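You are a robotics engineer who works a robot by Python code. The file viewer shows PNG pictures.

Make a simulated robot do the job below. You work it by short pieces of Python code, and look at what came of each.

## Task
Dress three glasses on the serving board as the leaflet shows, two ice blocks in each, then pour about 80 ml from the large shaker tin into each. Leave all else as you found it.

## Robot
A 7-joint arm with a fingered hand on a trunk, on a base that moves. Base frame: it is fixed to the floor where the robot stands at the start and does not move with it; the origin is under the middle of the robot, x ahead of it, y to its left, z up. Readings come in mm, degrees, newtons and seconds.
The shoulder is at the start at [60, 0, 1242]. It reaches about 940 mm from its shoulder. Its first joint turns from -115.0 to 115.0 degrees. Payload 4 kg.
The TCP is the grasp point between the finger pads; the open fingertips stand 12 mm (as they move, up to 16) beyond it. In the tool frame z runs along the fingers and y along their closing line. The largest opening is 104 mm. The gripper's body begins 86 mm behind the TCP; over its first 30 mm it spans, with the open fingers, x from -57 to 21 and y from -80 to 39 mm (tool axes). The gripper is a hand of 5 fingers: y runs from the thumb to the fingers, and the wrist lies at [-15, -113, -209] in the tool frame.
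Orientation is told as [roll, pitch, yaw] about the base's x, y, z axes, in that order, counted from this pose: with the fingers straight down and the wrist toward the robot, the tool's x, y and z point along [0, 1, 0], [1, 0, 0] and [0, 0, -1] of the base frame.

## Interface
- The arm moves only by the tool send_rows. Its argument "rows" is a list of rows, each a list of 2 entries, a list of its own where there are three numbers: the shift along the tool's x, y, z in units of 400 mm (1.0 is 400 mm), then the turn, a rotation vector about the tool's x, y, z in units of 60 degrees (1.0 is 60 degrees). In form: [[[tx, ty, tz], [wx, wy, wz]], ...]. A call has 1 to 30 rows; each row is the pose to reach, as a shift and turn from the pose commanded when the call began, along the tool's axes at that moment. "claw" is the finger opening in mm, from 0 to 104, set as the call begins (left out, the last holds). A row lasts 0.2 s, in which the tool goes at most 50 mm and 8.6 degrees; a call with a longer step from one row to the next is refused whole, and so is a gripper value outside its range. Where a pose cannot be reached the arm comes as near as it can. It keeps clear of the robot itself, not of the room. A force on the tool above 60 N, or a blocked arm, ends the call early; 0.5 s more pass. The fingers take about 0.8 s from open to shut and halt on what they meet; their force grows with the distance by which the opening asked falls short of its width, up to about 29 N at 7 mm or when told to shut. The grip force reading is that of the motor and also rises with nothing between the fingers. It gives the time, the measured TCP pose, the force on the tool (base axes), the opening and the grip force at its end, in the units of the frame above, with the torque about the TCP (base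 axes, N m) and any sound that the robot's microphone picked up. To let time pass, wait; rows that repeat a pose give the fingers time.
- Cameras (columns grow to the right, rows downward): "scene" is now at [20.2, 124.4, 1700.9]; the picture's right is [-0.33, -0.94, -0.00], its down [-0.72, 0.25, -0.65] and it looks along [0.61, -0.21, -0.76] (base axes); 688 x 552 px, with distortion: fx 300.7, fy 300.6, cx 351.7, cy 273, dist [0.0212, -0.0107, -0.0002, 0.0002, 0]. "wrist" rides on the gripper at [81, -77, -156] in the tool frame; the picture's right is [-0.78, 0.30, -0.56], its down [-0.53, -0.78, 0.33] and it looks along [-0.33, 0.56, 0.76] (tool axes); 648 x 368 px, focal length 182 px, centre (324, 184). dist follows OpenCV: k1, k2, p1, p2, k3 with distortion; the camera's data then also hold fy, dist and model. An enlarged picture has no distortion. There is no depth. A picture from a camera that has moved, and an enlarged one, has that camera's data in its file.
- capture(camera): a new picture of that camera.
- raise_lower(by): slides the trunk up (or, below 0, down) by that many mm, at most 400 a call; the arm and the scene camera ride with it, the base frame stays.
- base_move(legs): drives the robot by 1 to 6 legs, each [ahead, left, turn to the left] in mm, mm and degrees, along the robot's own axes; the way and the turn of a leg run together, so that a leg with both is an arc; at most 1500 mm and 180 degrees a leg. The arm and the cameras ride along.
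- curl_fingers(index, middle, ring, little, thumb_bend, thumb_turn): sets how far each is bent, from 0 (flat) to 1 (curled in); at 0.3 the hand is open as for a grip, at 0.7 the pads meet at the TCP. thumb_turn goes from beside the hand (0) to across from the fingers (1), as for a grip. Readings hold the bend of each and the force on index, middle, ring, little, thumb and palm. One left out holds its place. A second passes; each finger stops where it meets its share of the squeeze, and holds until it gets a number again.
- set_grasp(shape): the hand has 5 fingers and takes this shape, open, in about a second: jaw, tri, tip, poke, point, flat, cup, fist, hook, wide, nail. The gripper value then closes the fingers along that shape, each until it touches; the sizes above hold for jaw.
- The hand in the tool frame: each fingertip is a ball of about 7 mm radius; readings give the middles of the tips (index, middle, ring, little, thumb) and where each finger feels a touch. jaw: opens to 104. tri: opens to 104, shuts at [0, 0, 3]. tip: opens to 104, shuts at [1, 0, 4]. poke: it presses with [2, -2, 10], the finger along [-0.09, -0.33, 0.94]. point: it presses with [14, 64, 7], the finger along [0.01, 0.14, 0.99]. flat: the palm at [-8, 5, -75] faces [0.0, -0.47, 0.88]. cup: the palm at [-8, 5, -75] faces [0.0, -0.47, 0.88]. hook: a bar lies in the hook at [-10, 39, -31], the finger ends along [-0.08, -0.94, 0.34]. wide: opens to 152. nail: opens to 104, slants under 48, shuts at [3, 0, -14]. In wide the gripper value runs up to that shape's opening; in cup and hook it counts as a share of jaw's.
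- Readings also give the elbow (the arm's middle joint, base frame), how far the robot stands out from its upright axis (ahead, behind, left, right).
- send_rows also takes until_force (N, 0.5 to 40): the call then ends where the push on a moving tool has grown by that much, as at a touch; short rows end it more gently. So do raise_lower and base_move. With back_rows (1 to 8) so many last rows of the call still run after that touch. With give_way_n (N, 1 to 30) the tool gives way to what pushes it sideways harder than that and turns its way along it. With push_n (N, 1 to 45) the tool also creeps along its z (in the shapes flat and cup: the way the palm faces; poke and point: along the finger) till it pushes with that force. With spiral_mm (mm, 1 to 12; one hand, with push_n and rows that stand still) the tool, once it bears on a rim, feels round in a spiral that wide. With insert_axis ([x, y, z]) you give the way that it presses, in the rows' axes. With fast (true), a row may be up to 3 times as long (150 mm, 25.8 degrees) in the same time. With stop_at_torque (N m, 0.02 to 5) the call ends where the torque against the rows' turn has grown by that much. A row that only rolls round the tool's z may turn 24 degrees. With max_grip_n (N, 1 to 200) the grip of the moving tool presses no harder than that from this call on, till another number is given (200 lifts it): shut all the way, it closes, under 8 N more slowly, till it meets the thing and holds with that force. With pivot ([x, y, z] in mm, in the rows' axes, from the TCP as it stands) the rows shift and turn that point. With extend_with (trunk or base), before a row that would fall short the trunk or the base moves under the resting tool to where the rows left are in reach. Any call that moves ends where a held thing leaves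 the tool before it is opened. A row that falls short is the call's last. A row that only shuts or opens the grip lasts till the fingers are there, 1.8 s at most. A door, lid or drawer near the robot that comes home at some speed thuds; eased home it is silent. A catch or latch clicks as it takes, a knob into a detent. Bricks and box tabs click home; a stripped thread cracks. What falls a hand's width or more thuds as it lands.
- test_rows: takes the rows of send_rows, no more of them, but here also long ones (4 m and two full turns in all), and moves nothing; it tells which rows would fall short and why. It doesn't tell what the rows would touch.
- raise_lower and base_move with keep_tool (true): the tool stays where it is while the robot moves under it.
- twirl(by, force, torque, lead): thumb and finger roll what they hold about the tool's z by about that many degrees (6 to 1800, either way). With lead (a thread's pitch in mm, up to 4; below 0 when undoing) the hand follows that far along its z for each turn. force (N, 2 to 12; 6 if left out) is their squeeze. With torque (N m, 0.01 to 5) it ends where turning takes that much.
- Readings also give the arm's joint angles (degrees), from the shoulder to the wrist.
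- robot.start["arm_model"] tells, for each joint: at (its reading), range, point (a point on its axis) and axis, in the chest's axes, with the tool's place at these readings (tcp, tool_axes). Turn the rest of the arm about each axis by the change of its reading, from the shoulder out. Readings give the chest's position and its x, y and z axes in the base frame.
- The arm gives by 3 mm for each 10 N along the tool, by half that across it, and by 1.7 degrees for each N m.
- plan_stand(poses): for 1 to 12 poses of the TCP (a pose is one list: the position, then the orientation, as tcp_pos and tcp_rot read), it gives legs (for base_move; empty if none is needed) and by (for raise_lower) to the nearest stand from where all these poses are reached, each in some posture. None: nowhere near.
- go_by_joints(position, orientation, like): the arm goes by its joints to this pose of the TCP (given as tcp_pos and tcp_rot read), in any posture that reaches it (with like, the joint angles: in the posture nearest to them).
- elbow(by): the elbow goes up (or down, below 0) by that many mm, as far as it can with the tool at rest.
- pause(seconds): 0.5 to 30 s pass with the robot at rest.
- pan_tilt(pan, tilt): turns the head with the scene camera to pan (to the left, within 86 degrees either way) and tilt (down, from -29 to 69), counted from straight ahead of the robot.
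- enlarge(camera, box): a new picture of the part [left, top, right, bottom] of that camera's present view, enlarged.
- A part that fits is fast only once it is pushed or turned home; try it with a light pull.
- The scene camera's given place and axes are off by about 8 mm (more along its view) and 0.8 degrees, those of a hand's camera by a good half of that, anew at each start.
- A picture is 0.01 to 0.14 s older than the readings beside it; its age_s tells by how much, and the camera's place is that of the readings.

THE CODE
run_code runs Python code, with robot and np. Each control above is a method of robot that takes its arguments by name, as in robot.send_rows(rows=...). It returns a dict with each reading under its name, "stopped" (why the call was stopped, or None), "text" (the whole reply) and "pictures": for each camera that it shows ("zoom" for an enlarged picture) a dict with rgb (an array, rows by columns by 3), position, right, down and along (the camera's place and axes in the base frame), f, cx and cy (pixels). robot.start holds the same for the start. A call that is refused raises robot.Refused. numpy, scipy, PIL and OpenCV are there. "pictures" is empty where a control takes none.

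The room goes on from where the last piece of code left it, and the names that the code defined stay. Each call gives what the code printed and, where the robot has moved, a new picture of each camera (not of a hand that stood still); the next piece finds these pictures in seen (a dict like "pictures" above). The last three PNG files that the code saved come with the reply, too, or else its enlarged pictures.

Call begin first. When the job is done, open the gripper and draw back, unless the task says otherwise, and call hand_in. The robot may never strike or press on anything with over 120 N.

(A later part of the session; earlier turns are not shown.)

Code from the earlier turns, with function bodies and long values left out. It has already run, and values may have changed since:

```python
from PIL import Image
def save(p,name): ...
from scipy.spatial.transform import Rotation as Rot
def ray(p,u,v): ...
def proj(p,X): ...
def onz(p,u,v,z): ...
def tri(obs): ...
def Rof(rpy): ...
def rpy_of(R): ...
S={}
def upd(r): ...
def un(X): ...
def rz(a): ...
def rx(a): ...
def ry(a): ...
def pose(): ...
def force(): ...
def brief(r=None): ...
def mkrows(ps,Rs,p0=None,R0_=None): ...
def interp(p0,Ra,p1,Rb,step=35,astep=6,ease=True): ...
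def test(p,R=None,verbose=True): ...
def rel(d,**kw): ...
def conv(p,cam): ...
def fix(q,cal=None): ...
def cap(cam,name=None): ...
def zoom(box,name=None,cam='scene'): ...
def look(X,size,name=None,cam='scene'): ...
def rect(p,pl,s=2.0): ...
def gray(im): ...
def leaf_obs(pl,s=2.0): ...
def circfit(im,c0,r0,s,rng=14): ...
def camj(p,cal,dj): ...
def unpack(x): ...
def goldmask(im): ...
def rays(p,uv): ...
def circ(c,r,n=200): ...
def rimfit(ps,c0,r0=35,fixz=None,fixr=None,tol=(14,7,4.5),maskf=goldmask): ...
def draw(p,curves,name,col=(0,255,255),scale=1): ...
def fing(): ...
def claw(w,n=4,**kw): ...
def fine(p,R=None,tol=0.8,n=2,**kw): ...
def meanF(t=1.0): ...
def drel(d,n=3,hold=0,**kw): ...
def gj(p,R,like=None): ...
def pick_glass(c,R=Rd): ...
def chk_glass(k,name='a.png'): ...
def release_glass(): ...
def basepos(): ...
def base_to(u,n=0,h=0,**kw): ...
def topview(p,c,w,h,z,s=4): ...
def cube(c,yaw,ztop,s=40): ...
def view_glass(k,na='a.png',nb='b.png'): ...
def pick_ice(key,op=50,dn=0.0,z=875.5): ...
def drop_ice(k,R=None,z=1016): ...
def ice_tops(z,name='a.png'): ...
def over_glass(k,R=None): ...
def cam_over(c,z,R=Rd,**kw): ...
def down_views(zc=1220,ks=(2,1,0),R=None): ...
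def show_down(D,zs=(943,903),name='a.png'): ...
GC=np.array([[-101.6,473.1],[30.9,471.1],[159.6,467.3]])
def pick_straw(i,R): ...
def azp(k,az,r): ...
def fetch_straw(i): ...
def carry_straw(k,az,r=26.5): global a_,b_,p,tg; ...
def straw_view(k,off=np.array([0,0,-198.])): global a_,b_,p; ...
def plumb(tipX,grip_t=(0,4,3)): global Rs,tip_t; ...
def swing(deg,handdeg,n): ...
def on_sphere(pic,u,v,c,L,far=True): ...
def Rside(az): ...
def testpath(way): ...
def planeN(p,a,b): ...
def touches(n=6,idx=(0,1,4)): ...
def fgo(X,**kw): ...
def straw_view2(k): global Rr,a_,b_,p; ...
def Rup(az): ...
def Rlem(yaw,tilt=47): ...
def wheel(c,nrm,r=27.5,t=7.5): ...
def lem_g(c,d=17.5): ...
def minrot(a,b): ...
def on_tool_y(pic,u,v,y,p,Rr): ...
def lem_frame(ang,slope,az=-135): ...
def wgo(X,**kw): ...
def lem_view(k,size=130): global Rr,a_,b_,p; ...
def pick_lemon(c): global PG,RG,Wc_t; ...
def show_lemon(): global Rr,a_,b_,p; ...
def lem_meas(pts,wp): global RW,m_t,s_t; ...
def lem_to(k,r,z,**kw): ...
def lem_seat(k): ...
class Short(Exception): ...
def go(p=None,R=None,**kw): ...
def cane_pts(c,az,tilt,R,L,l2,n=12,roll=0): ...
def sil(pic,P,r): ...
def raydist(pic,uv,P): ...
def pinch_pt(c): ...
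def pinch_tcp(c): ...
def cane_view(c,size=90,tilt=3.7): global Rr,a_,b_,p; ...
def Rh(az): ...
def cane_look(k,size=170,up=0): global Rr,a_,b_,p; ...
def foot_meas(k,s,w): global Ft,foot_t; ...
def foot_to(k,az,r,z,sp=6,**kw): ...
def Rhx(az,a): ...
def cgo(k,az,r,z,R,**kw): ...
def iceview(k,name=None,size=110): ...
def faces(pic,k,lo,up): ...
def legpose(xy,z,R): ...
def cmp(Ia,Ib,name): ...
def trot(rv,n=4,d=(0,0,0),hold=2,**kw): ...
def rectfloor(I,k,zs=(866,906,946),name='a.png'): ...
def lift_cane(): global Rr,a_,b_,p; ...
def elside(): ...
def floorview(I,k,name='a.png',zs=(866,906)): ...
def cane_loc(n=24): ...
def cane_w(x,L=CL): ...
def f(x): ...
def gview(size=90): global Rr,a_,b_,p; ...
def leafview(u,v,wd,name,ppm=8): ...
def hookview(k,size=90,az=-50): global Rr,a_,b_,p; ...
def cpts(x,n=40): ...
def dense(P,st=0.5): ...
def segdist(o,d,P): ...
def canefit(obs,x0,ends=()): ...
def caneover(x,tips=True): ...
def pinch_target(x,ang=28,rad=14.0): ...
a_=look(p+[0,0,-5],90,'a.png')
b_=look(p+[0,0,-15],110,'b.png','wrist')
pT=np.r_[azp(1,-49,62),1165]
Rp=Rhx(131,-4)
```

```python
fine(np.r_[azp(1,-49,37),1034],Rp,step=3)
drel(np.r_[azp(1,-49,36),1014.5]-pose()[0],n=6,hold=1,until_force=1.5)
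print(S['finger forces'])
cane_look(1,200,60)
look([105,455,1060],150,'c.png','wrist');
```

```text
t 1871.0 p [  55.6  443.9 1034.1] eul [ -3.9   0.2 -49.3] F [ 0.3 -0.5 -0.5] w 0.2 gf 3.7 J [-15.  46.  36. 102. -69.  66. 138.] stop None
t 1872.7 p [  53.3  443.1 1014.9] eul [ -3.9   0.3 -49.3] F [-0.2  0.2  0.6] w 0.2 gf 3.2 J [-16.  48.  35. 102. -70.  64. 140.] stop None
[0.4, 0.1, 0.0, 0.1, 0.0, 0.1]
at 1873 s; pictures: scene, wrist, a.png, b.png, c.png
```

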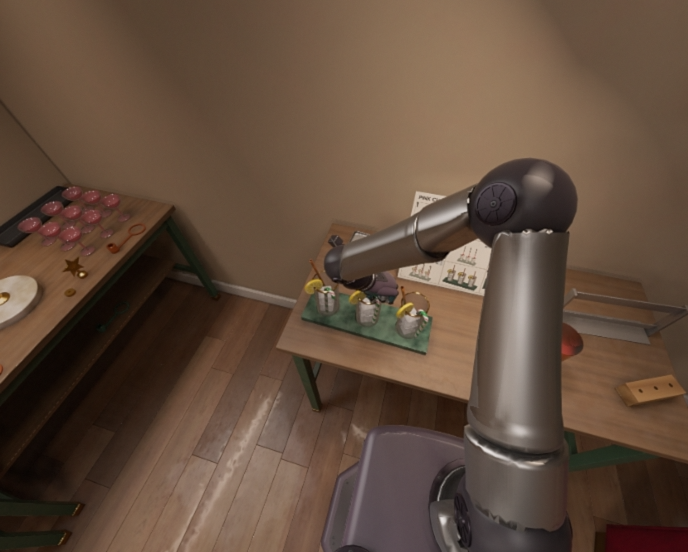

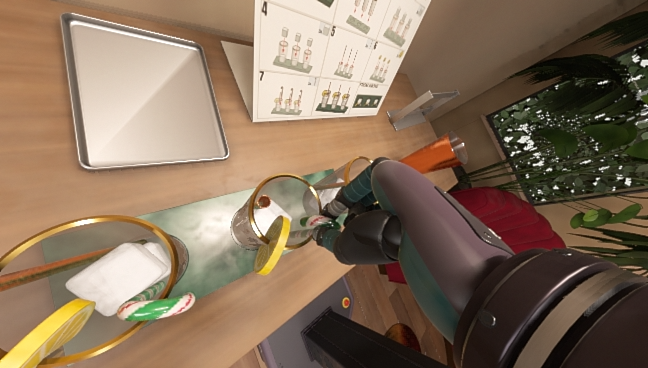

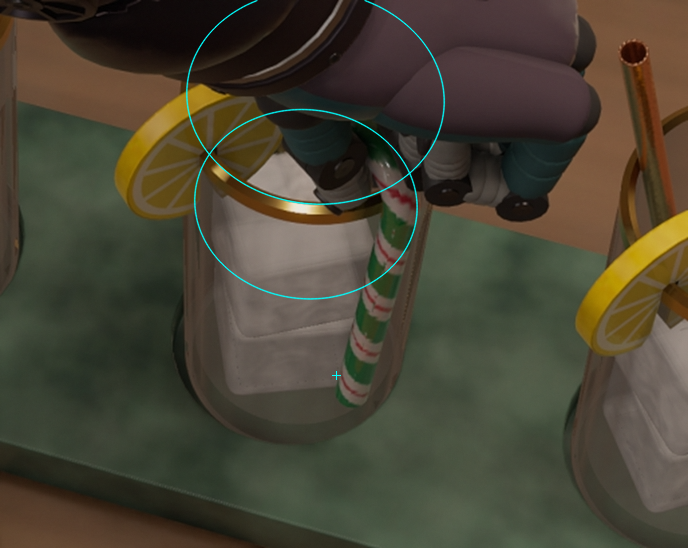

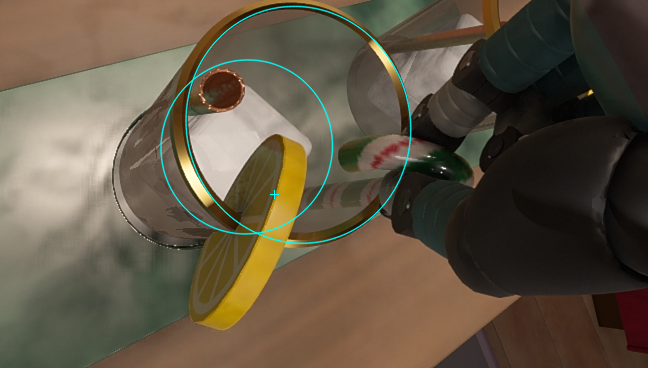

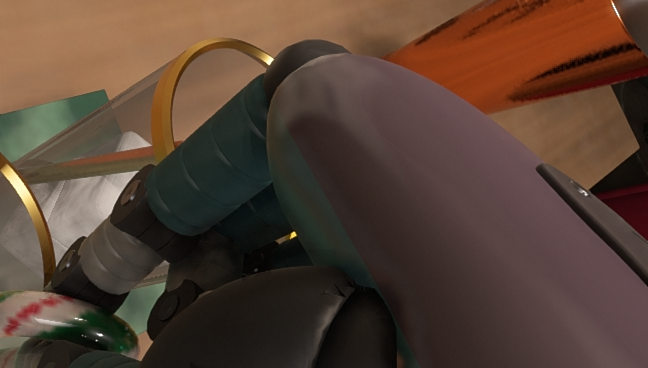

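```python
drel([1.8,1.8,-0.5],n=2,hold=1,until_force=1.5)
claw(7,6); brief()
claw(11,5); brief()
claw(17,4); brief()
cane_look(1,200,60); Image.open('a.png').save('c.png')
drel([0,0,30],n=6,until_force=2.0)
drel([0,-10,115],n=6,hold=1)
go(np.r_[azp(1,-45,62),1165],Rh(215),astep=7)
look([*GC[1],940],230,'a.png'); look([*GC[1],960],200,'b.png','wrist');
```

```text
t 1873.6 p [  56.7  446.5 1015.5] eul [ -3.9   0.3 -49.3] F [0.1 0.2 0.5] w 0.2 gf 3.0 J [-16.  48.  34. 102. -70.  64. 140.] stop None
t 1875.6 p [  56.7  446.5 1015.4] eul [ -3.9   0.3 -49.3] F [ 0.5  0.7 -0.5] w 6.9 gf 0.0 J [-16.  48.  34. 102. -70.  64. 140.] stop None
t 1877.0 p [  56.7  446.5 1015.5] eul [ -3.9   0.3 -49.3] F [0.1 0.1 0.5] w 11.5 gf 0.1 J [-16.  48.  34. 102. -70.  64. 140.] stop None
t 1878.2 p [  56.7  446.5 1015.5] eul [ -3.9   0.3 -49.3] F [-0.1  0.7 -0.4] w 17.0 gf 0.2 J [-16.  48.  34. 102. -70.  64. 140.] stop None
t 1880.0 p [  55.5  444.  1044.8] eul [ -3.9   0.3 -49.3] F [ 0.1  0.1 -0.1] w 17.0 gf 0.1 J [-15.  44.  36. 102. -67.  66. 137.] stop None
t 1881.9 p [  54.4  435.4 1160.7] eul [ -3.9   0.3 -49.3] F [1.  0.4 1.4] w 17.0 gf 0.1 J [-10.  31.  43. 100. -56.  75. 124.] stop None
t 1885.3 p [  75.5  427.8 1164.1] eul [ 0.1 -0.2 34.8] F [0. 0. 0.] w 17.0 gf 0.2 J [ 36.  25.  70. 120. -57.  21.  38.] stop None
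at 1885 s; pictures: scene, wrist, c.png, a.png, b.png
```

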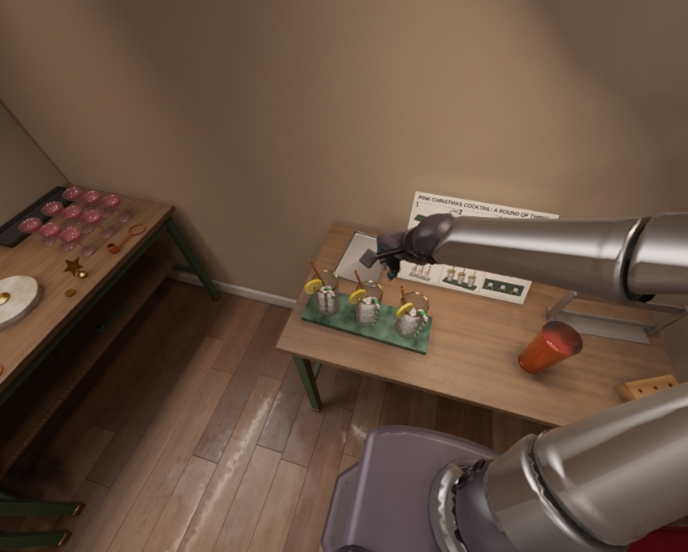

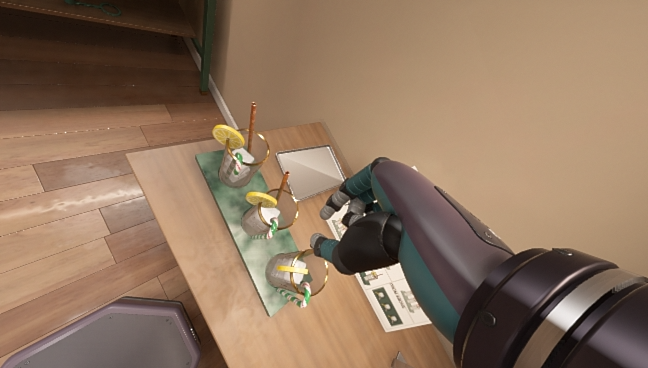

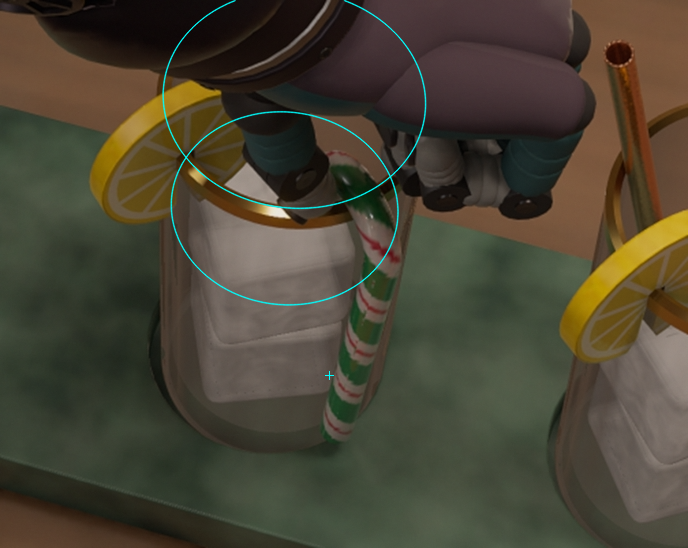

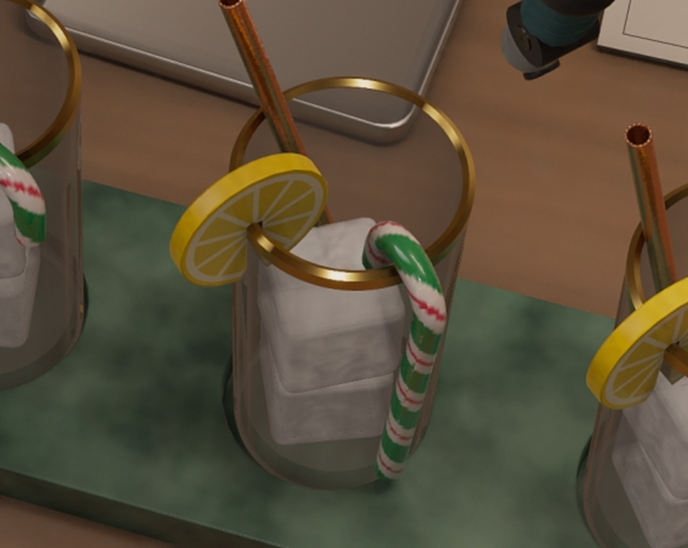

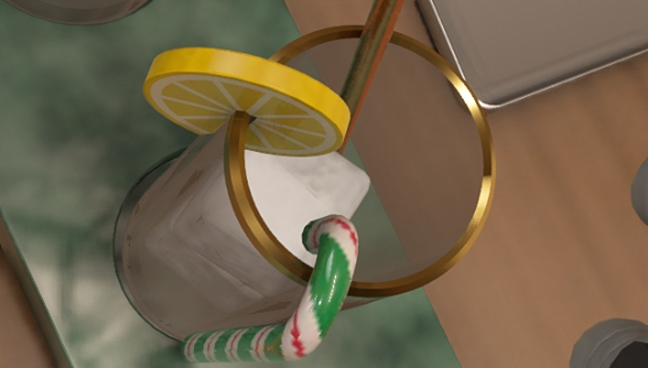

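```python
go(np.r_[azp(1,-55,55),1165],Rh(305),astep=7)
base_to(160,-20,0)
k=0
go(np.r_[azp(0,-50,68),1080],Rhx(310,-5),step=20,hold=1)
hookview(0,az=-60)
```

```text
t 1888.7 p [  62.5  426.2 1165.2] eul [  0.1   0.1 125.2] F [ 0.3  0.8 -0.3] w 17.0 gf 0.1 J [ 29.  76.  96.  89. -43.  79. -65.] stop None
base (array([160.6, -20.8]), np.float64(0.582090984986543)) None
t 1890.3 p [ -68.   423.6 1164.9] eul [  0.2   0.1 125.4] F [-0.6  0.1  0.7] w 17.0 gf 0.1 J [ 29.  76.  96.  89. -43.  79. -65.] stop None
t 1892.5 p [ -57.6  422.2 1080.3] eul [ -5.2   0.  129.9] F [ 0.9 -0.7  0.9] w 17.0 gf 0.1 J [ 28.  80.  88.  93. -51.  75. -70.] stop None
at 1893 s; pictures: scene, wrist, a.png, b.png
```

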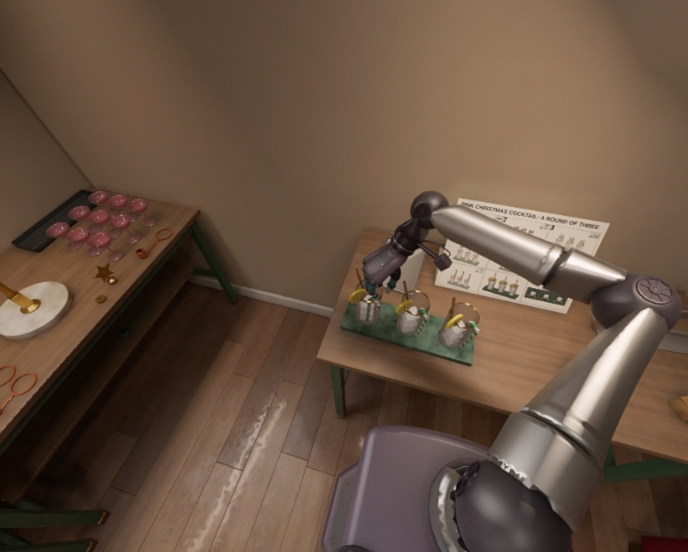

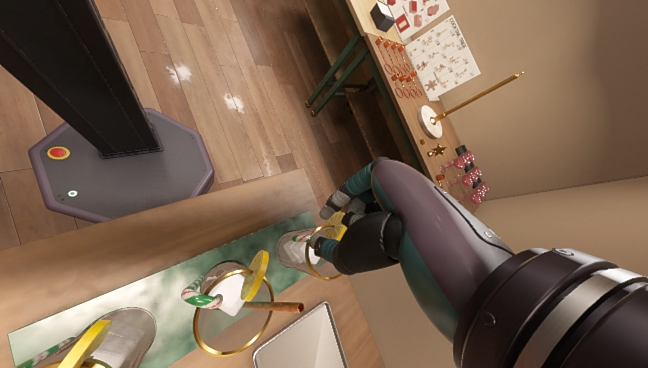

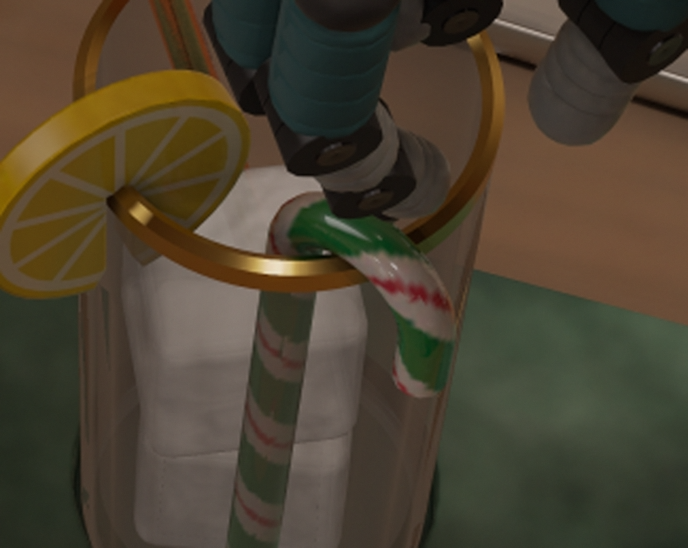

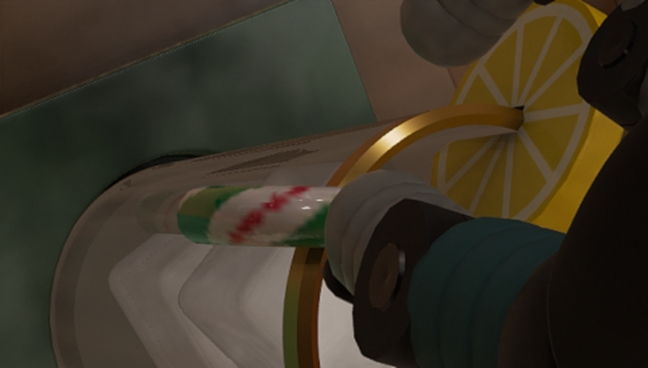

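```python
obs=[(a_,'arc',[(405,232),(435,268),(452,310),(448,370),(365,280),(393,312),(397,350)]),
     (a_,'in',[(268,245),(280,208),(305,192)]),
     (a_,'leg',[(260,300),(244,410),(230,525),(315,300),(298,420),(282,525)]),
     (b_,'arc',[(200,187),(250,186),(320,187),(200,243),(250,245),(315,246)]),
     (b_,'leg',[(160,192),(160,233)])]
X0=canefit(obs,[*azp(0,-62,38),991,-30,0,0],[(a_,-1,(420,376)),(b_,0,(152,213)),(b_,-1,(196,215))])
caneover(X0); d=X0[:2]-GC[0]; print(np.linalg.norm(d),np.degrees(np.arctan2(d[1],d[0])))
Tg,Rg=pinch_target(X0); print(Tg)
for ang in (20,28,36,45,55):
    T_,R_=pinch_target(X0,ang)
    print(ang,T_,[ (round(np.linalg.norm((T_+R_@np.array([0,y,4]))[:2]-GC[0]),1)) for y in (16,10,5,-5,-10,-16)])
```

```text
cane [-79.3 445.  987.2 -25.6  -0.8  -1.7] rms 0.22
35.8184588659079 -52.77536294285934
[ -73.7  442.  1003.3]
20 [ -75.3  442.8 1004.1] [np.float64(48.9), np.float64(45.1), np.float64(42.4), np.float64(38.2), np.float64(37.0), np.float64(36.5)]
28 [ -73.7  442.  1003.3] [np.float64(50.2), np.float64(46.6), np.float64(43.9), np.float64(39.9), np.float64(38.8), np.float64(38.2)]
36 [ -72.2  441.3 1002.2] [np.float64(51.5), np.float64(47.9), np.float64(45.3), np.float64(41.5), np.float64(40.4), np.float64(39.9)]
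45 [ -70.8  440.5 1000.7] [np.float64(52.8), np.float64(49.3), np.float64(46.8), np.float64(43.1), np.float64(42.0), np.float64(41.5)]
55 [-69.4 439.8 998.9] [np.float64(54.1), np.float64(50.7), np.float64(48.2), np.float64(44.6), np.float64(43.6), np.float64(43.1)]
at 1893 s; pictures: a.png, b.png
```

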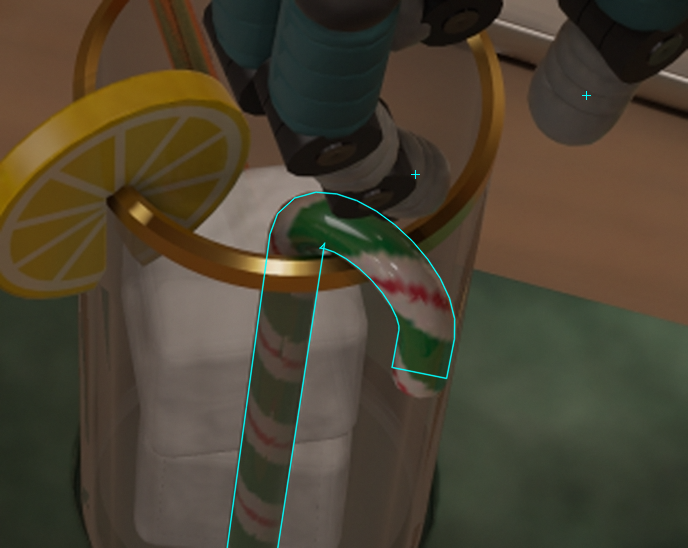

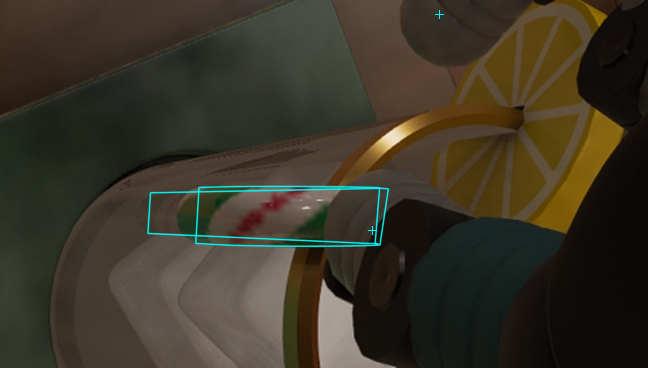

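```python
Rg=Rhx(312,-3)
T1=np.r_[azp(0,-46.5,50.5),1001.5]
fine(T1+[0,0,28],Rg,step=8)
drel(T1-pose()[0],n=7,hold=1,until_force=1.5)
print(pose()[0]-T1,S.get('touch'),S['finger forces'])
hookview(0,az=-55); caneover(X0)
look(T1+[30,15,50],220,'c.png');
```

```text
t 1895.9 p [ -66.3  437.1 1030.6] eul [ -3.   -0.1 132.1] F [-0.2  0.4  0. ] w 17.0 gf 0.1 J [ 26.  88.  85.  88. -54.  74. -76.] stop None
t 1897.8 p [ -64.6  437.  1001.4] eul [ -2.8   0.  132.2] F [-0.2  0.8 -0.4] w 17.0 gf 0.0 J [ 26.  90.  82.  88. -56.  72. -78.] stop None
[ 1.7  0.2 -0.1] None [0.0, 0.0, 0.0, 0.0, 0.0, 0.0]
at 1898 s; pictures: scene, wrist, a.png, b.png, c.png
```

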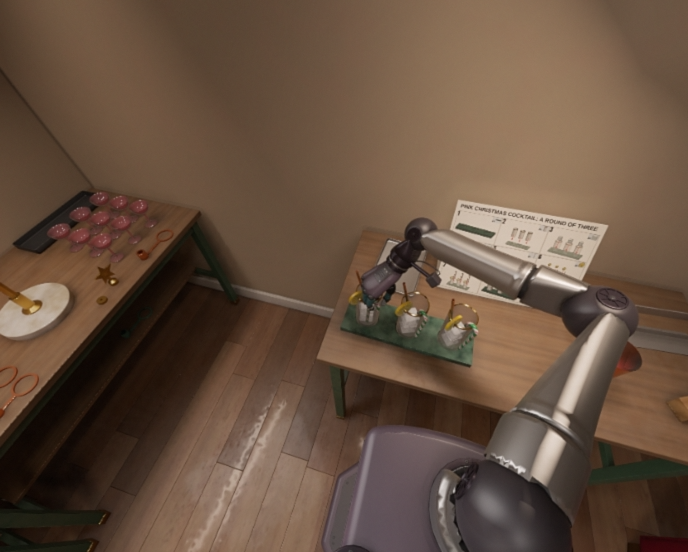

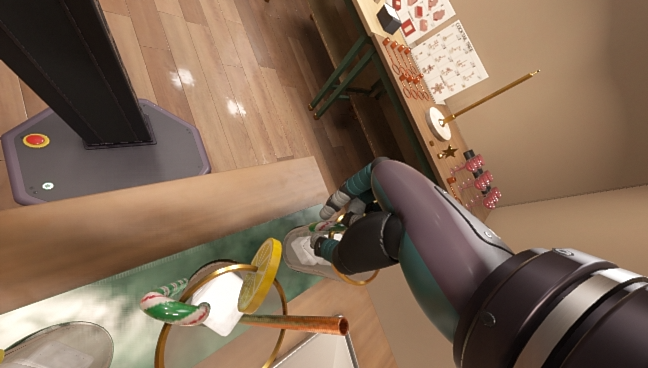

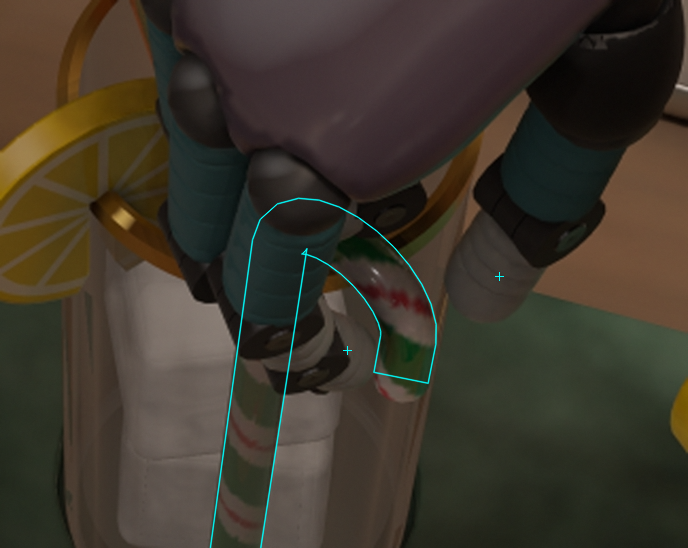

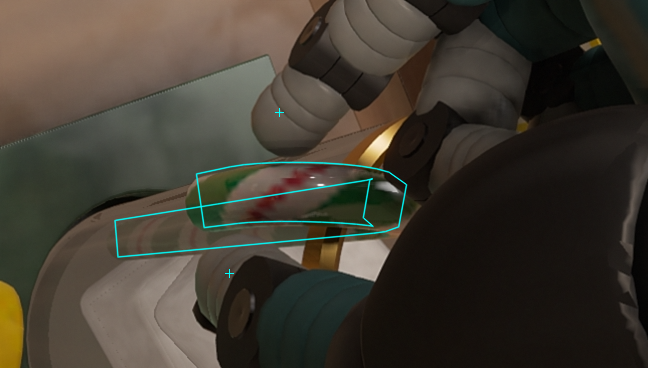

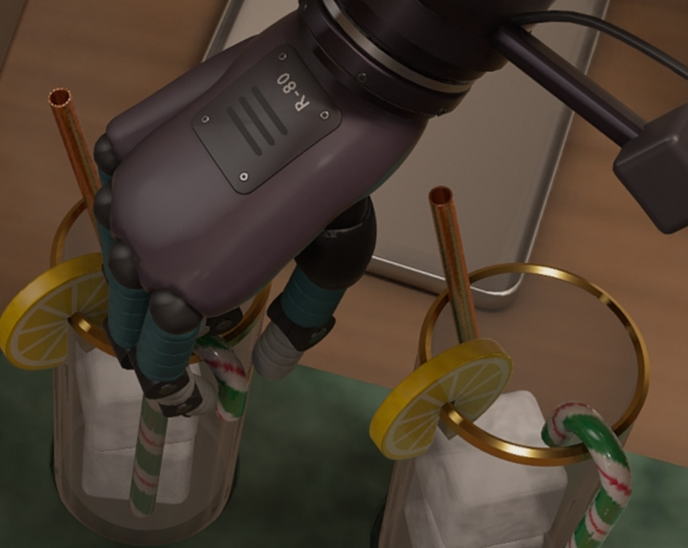

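```python
drel([-1.5,1.2,1.5],n=1,hold=0)
claw(9,4); brief()
drel(np.r_[azp(0,-58,50.5),1003]-pose()[0],n=7,hold=1,until_force=1.2)
print(S.get('touch'),S['finger forces'])
hookview(0,az=-58); Image.open('a.png').save('c.png')
drel([1.5,1.2,0],n=1,hold=0)
claw(17,4)
drel([0,0,38],n=6,hold=1,until_force=1.5)
hookview(0,az=-58)
```

```text
t 1898.3 p [ -67.2  438.2 1001.3] eul [ -3.   -0.  132.2] F [-0.2  0.6  0.4] w 17.0 gf 0.1 J [ 26.  90.  82.  87. -56.  72. -78.] stop None
t 1899.9 p [ -66.8  438.5 1001.6] eul [ -3.   -0.  132.2] F [ 0.  -0.9 -0.3] w 13.9 gf 3.0 J [ 26.  90.  82.  87. -56.  72. -78.] stop None
t 1901.8 p [ -74.   432.6 1004.3] eul [ -3.   -0.  132.2] F [-0.6  0.7  0.5] w 10.6 gf 3.3 J [ 25.  89.  82.  88. -56.  71. -76.] stop None
[[-0.5, 5.4, 4.2], None, None, None, [-1.0, -3.4, 3.8]] [1.8, 0.0, 0.1, 0.0, 2.1, 0.0]
t 1902.4 p [ -72.2  432.5 1004.1] eul [ -3.   -0.  132.2] F [ 0.   0.7 -0.3] w 10.6 gf 3.7 J [ 25.  89.  82.  88. -56.  71. -76.] stop None
t 1906.2 p [ -72.3  431.5 1042.1] eul [ -3.   -0.  132.2] F [0.  0.  0.1] w 17.3 gf 0.1 J [ 25.  86.  85.  89. -53.  74. -75.] stop None
at 1906 s; pictures: scene, wrist, c.png, a.png, b.png
```

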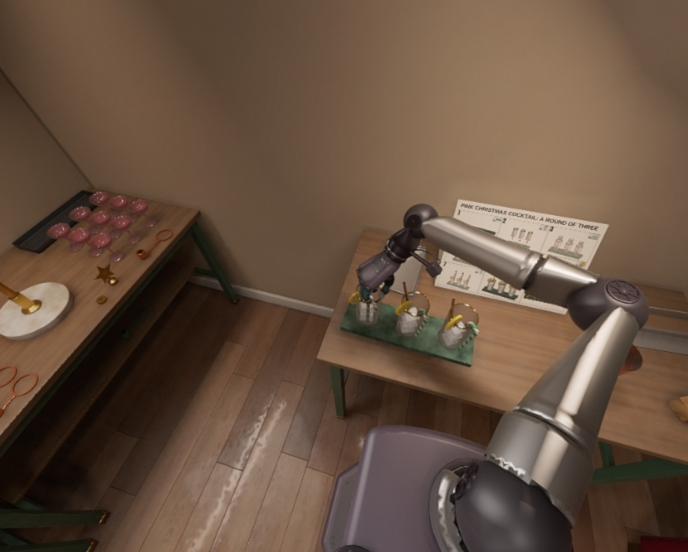

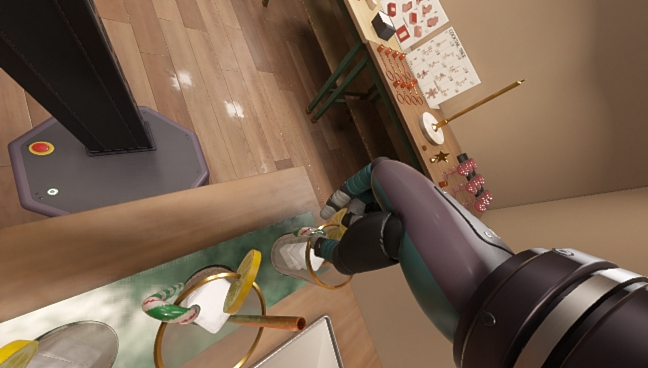

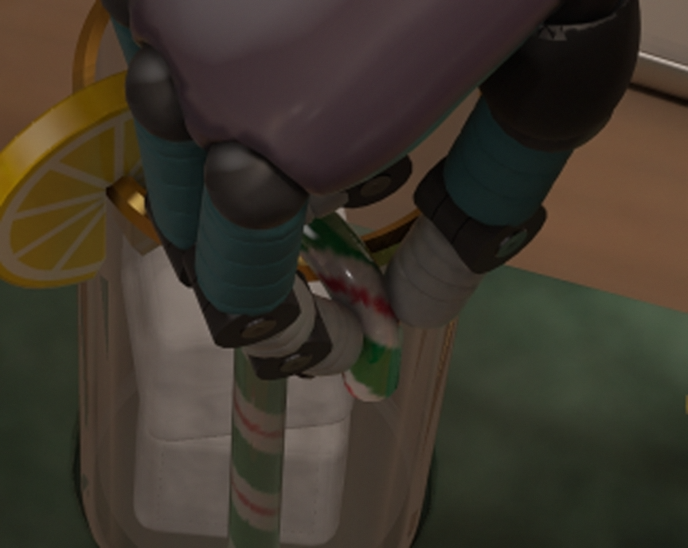

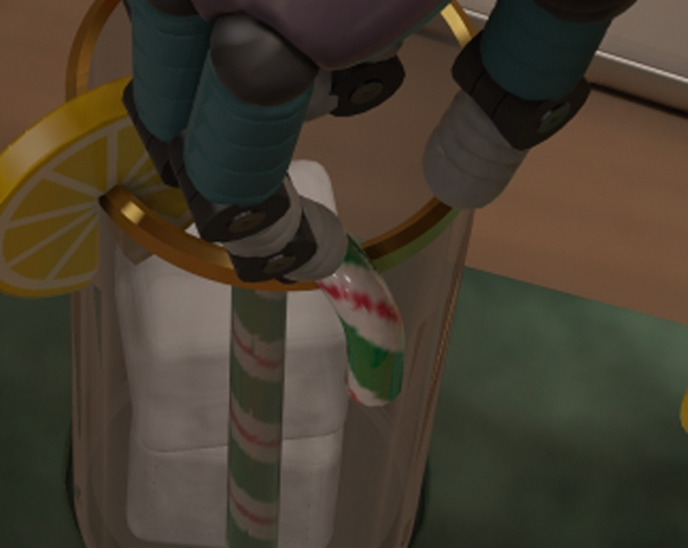

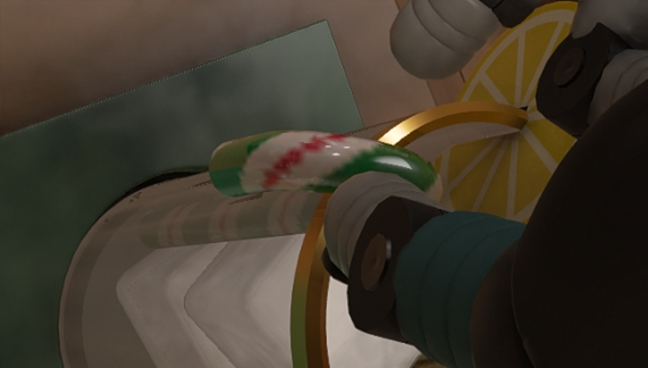

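```python
obs=[(a_,'arc',[(355,243),(385,280),(402,325),(403,375),(322,290),(342,325),(348,365)]),
     (a_,'leg',[(231,300),(228,410),(227,525),(286,300),(282,420),(279,525)]),
     (b_,'arc',[(232,142),(280,131),(330,133),(380,143),(420,157),(235,195),(280,191),(320,192)]),
     (b_,'leg',[(160,210),(160,247),(230,241),(290,235)])]
X0=canefit(obs,[*azp(0,-62,38),991,-45,0,0],[(a_,-1,(375,385)),(b_,0,(152,229)),(b_,-1,(225,170))])
caneover(X0); d=X0[:2]-GC[0]; print(np.linalg.norm(d),np.degrees(np.arctan2(d[1],d[0])))
for ang in (28,36,45,55):
    T_,R_=pinch_target(X0,ang)
    print(ang,T_,[ float(round(np.linalg.norm((T_+R_@np.array([0,y,4]))[:2]-GC[0]),1)) for y in (16,10,5,-5,-10,-16)])
```

```text
cane [-85.  441.4 988.3 -32.3   1.3   1.2] rms 0.23
35.84241507701061 -63.49830711302133
28 [ -80.5  437.5 1004.6] [50.9, 46.9, 44.0, 39.3, 37.8, 36.7]
36 [ -79.1  436.7 1003.6] [52.1, 48.2, 45.4, 40.9, 39.4, 38.4]
45 [ -77.6  435.8 1002.2] [53.4, 49.6, 46.8, 42.4, 41.0, 40.1]
55 [ -76.2  435.  1000.4] [54.5, 50.9, 48.2, 44.0, 42.6, 41.7]
at 1906 s; pictures: a.png, b.png
```

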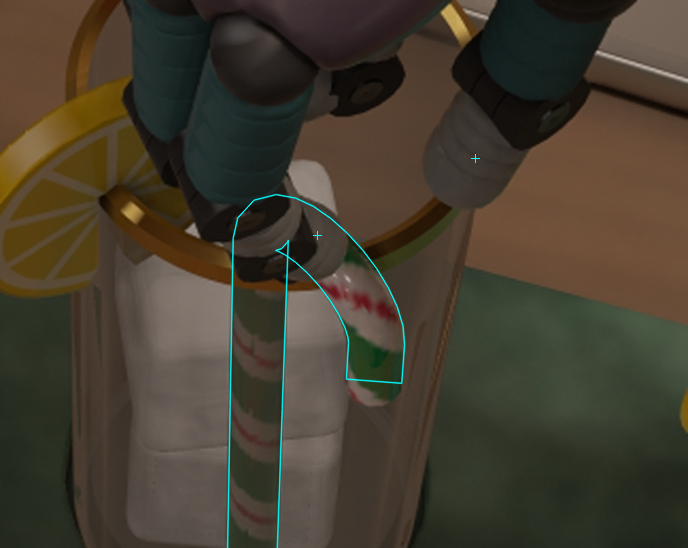

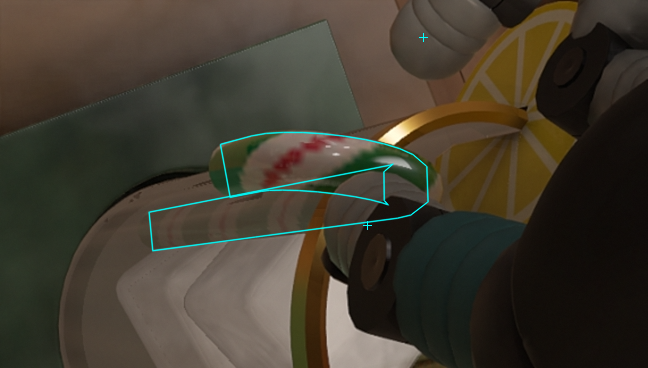

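```python
def Rl(az,lean,roll=0): return Rh(az)@Rot.from_rotvec([0,-np.radians(lean),0]).as_matrix()@Rot.from_rotvec([-np.radians(roll),0,0]).as_matrix()
def ballgo(q,R,**kw): fine(np.array(q,float)-R@np.array([0,0,3.8]),R,**kw)
Rg=Rl(302,20)
q0=np.r_[azp(0,-55,49.5),996]
ballgo(q0+[0,0,34],Rg,step=6,astep=4)
drel(q0-Rg@np.array([0,0,3.8])-pose()[0],n=8,hold=1,until_force=1.5)
print(S.get('touch'),S['finger forces'])
q1=np.r_[azp(0,-71,49.5),996]
go(q1-Rl(292,20)@np.array([0,0,3.8]),Rl(292,20),step=2,astep=2,hold=1,until_force=1.2)
print(S.get('touch'),S['finger forces'])
hookview(0,az=-62)
```

```text
t 1909.9 p [ -73.3  432.4 1033.8] eul [  0.1 -20.3 122. ] F [ 0.1 -1.   0.7] w 17.3 gf 0.1 J [ 39.  90.  85. 106. -67.  50. -71.] stop None
t 1912.0 p [-71.9 430.2 998.5] eul [  0.1 -20.3 122.2] F [-0.9 -0.5  0.4] w 17.3 gf 0.1 J [ 39.  93.  81. 106. -69.  47. -73.] stop None
None [0.0, 0.1, 0.0, 0.1, 0.1, 0.1]
t 1914.2 p [ -85.   427.4 1000.2] eul [  0.1 -19.9 112. ] F [ 0.4  0.1 -1.2] w 17.9 gf 0.1 J [ 37.  88.  77. 110. -78.  38. -54.] stop None
None [0.1, 0.1, 0.0, 0.0, 0.0, 0.0]
at 1914 s; pictures: scene, wrist, a.png, b.png
```

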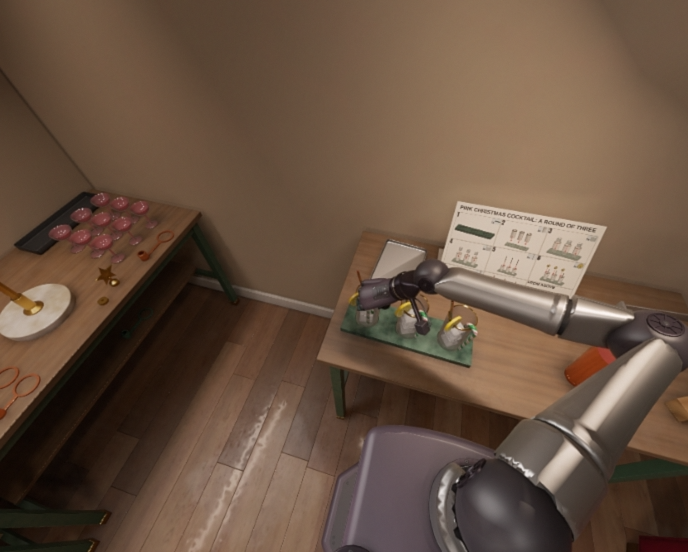

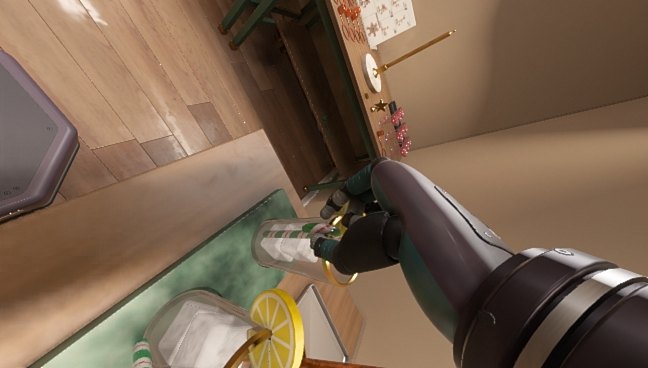

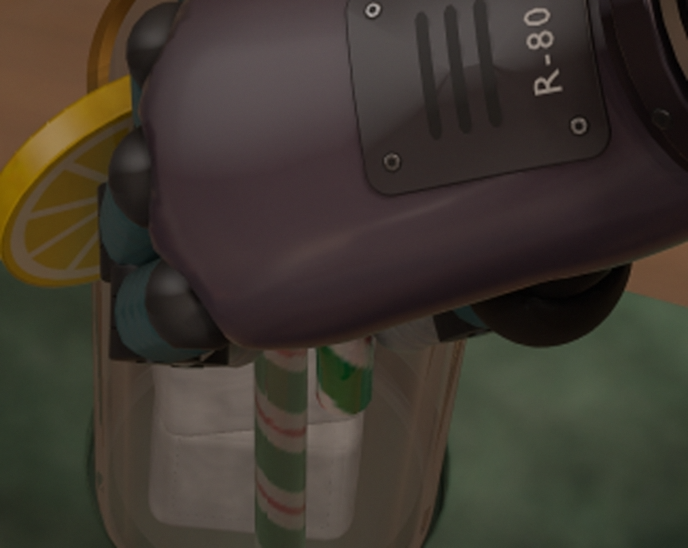

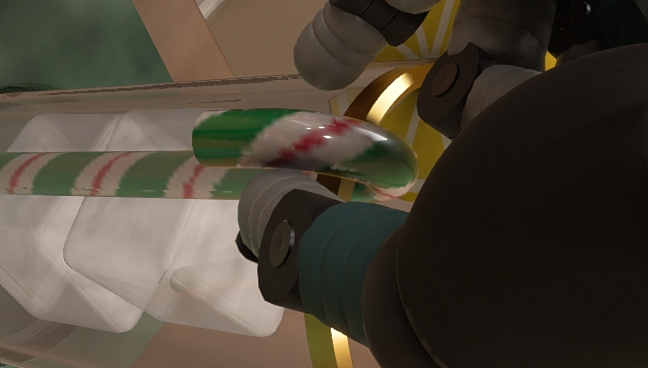

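```python
drel([2.5,0.5,0],n=1)
drel([3,-6,40],n=7,until_force=1.5)
go(np.r_[azp(0,-66,52),1055],Rhx(290,-3),step=8,astep=4,hold=1)
hookview(0,az=-66)
```

```text
t 1915.0 p [-82.3 425.9 999.4] eul [  0.1 -19.9 112. ] F [ 1.5 -0.   0.2] w 17.9 gf 0.1 J [ 38.  88.  77. 110. -77.  38. -55.] stop None
t 1917.1 p [ -79.8  423.  1039.3] eul [  0.1 -19.9 112. ] F [ 0.1 -0.1 -0.4] w 17.9 gf 0.0 J [ 39.  86.  82. 112. -74.  41. -53.] stop None
t 1918.9 p [ -78.6  424.9 1053.5] eul [ -3.   -0.2 109.8] F [-0.2  0.1  0.1] w 17.9 gf 0.0 J [ 31.  82.  84.  98. -58.  59. -51.] stop None
at 1919 s; pictures: scene, wrist, a.png, b.png
```

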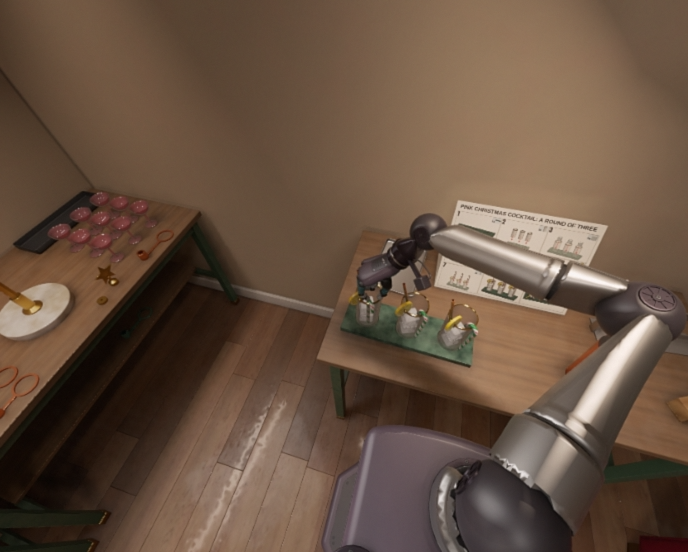

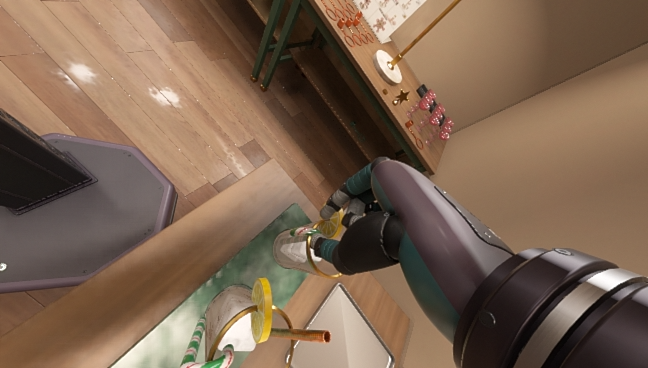

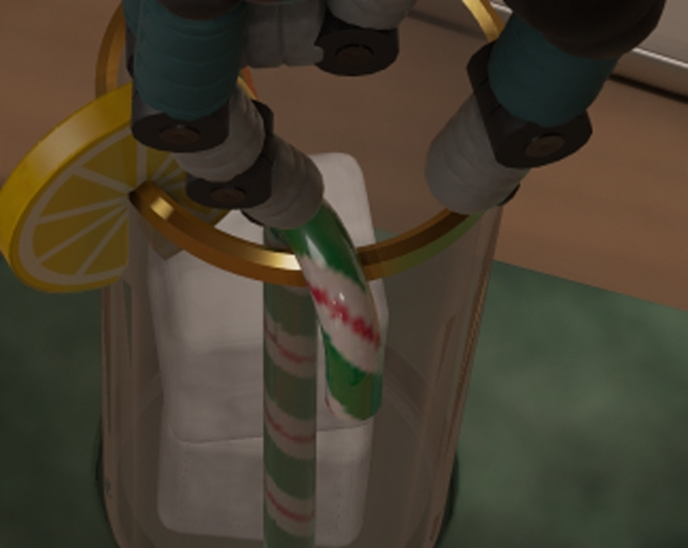

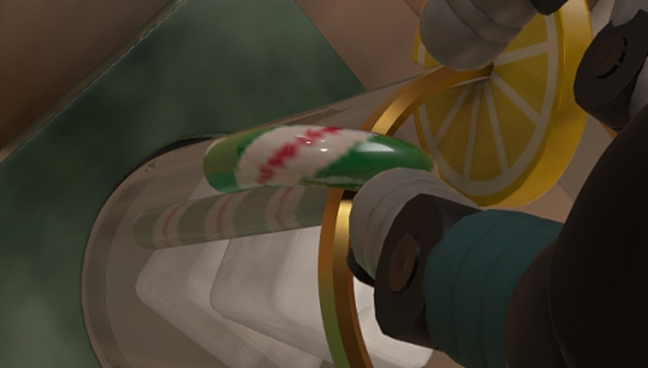

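```python
obs=[(a_,'arc',[(328,205),(355,250),(375,300),(383,345),(381,390),(298,260),(315,310),(325,350),(326,385)]),
     (a_,'leg',[(264,300),(263,410),(263,525),(317,380),(316,450),(314,525)]),
     (b_,'arc',[(228,138),(280,126),(330,127),(380,134),(415,146),(228,193),(280,186),(330,187)]),
     (b_,'leg',[(155,208),(195,200),(155,249),(230,238),(300,227)])]
X0=canefit(obs,[*azp(0,-68,38),991,-55,0,0],[(a_,-1,(353,399)),(b_,0,(147,230)),(b_,-1,(218,166))])
caneover(X0); d=X0[:2]-GC[0]; print(np.linalg.norm(d),np.degrees(np.arctan2(d[1],d[0])))
for ang in (28,36,45,55):
    T_,R_=pinch_target(X0,ang)
    print(ang,T_,[ float(round(np.linalg.norm((T_+R_@np.array([0,y,4]))[:2]-GC[0]),1)) for y in (16,10,5,-5,-10,-16)])
```

```text
cane [-89.1 438.7 989.1 -53.    1.6   2.1] rms 0.21
36.79809149720794 -71.0701285410435
28 [ -86.4  433.4 1005.4] [49.8, 46.6, 44.4, 41.5, 40.9, 40.9]
36 [ -85.4  432.1 1004.4] [51.1, 48.0, 45.9, 43.1, 42.6, 42.6]
45 [ -84.3  430.7 1003.1] [52.5, 49.5, 47.5, 44.8, 44.3, 44.3]
55 [ -83.3  429.5 1001.2] [53.9, 51.0, 49.0, 46.4, 45.9, 46.0]
at 1919 s; pictures: a.png, b.png
```

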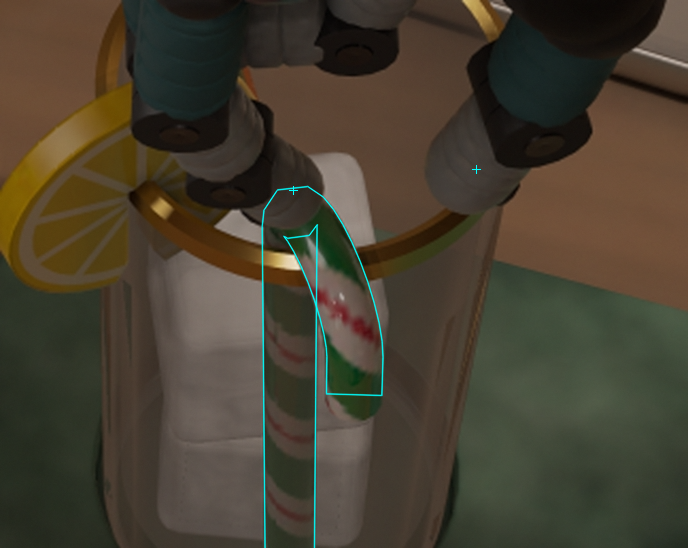

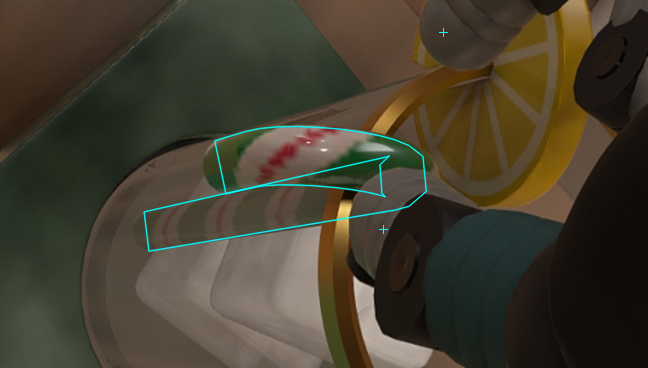

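```python
Rg=Rl(295,10,-3)
q0=np.array([-83.3,430.9,998.0])
ballgo(q0+[0,-2,26],Rg,step=6,astep=4)
Tg=q0-Rg@np.array([0.4,-0.6,3.8])
drel(Tg+[0.5,-1.2,0]-pose()[0],n=7,hold=1,until_force=1.5)
e=Tg-pose()[0]; print(e)
if np.linalg.norm(e)>0.8 and not S['stopped']: drel(e*0.7,n=1,hold=1,until_force=1.2)
print(pose()[0]-Tg,S.get('touch'),S['finger forces'])
hookview(0,az=-66); caneover(X0)
```

```text
t 1921.9 p [ -82.5  428.1 1026.5] eul [ -2.7 -10.2 114.8] F [ 0.1 -0.  -0.2] w 17.9 gf 0.0 J [ 33.  85.  82. 103. -65.  52. -57.] stop None
t 1923.9 p [ -82.1  430.6 1002. ] eul [ -2.7 -10.2 114.9] F [-0.7  0.2 -0.1] w 17.9 gf 0.2 J [ 32.  89.  79. 102. -69.  50. -58.] stop None
[-1.8 -0.3 -0.2]
t 1924.5 p [ -83.   430.1 1001.1] eul [ -2.7 -10.2 114.8] F [-0.1 -0.8  0. ] w 17.9 gf 0.1 J [ 32.  89.  79. 102. -69.  50. -58.] stop None
[ 0.9 -0.2 -0.7] None [0.0, 0.0, 0.0, 0.0, 0.1, 0.0]
at 1924 s; pictures: scene, wrist, a.png, b.png
```

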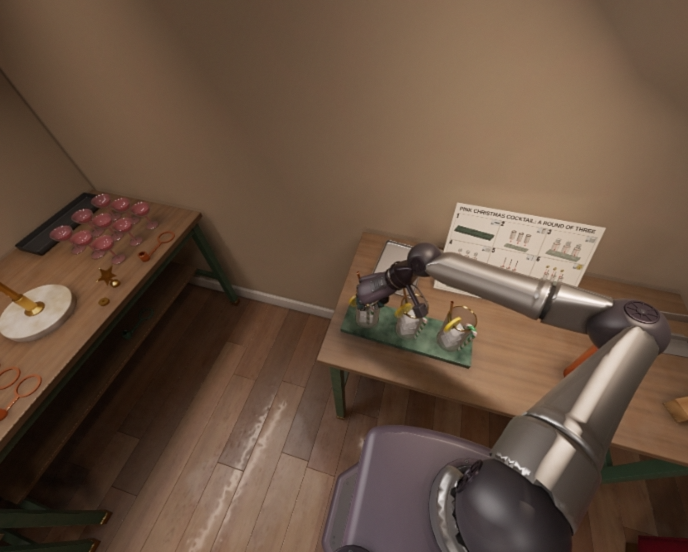

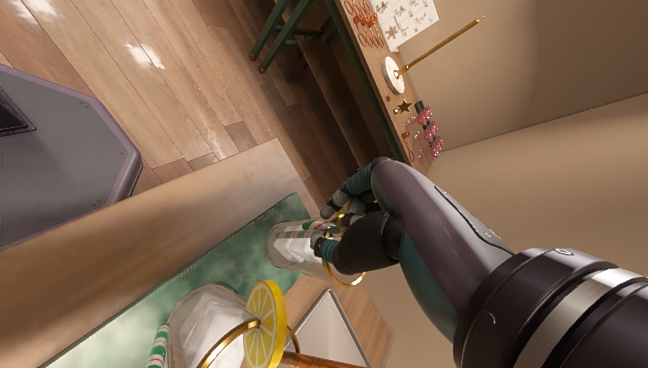

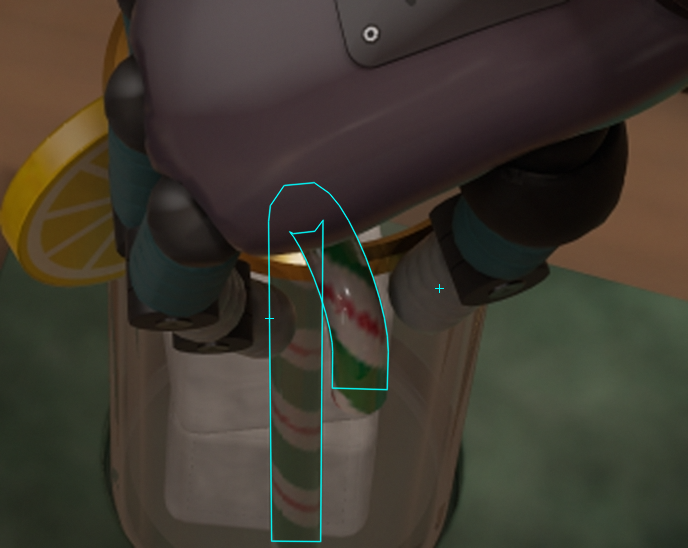

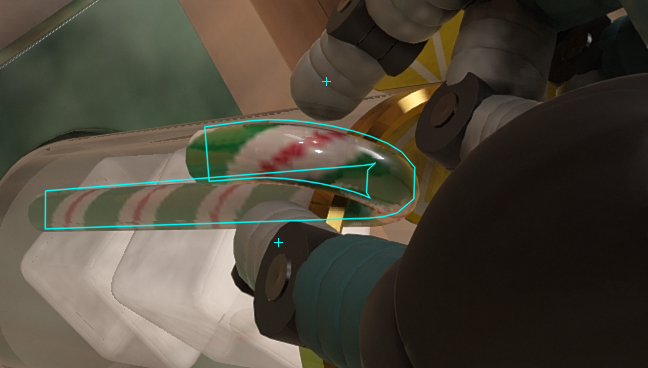

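```python
claw(0,8,max_grip_n=3.5); brief()
touches(2,(0,4))
hookview(0,az=-66); caneover(X0)
```

```text
t 1926.8 p [ -83.   429.4 1001.1] eul [ -2.7 -10.2 114.8] F [-1.3  0.4  0.9] w 0.0 gf 2.9 J [ 32.  89.  79. 102. -69.  50. -58.] stop None
touch [[3.0, 4.8, -2.8], [2.4, -1.8, -3.1]] tips [[2.4, 6.2, 3.8], [0.0, -6.4, 2.6]] w 0.0 ff [2.6, 0.0, 0.0, 0.0, 2.6, 0.1]
at 1928 s; pictures: scene, wrist, a.png, b.png
```

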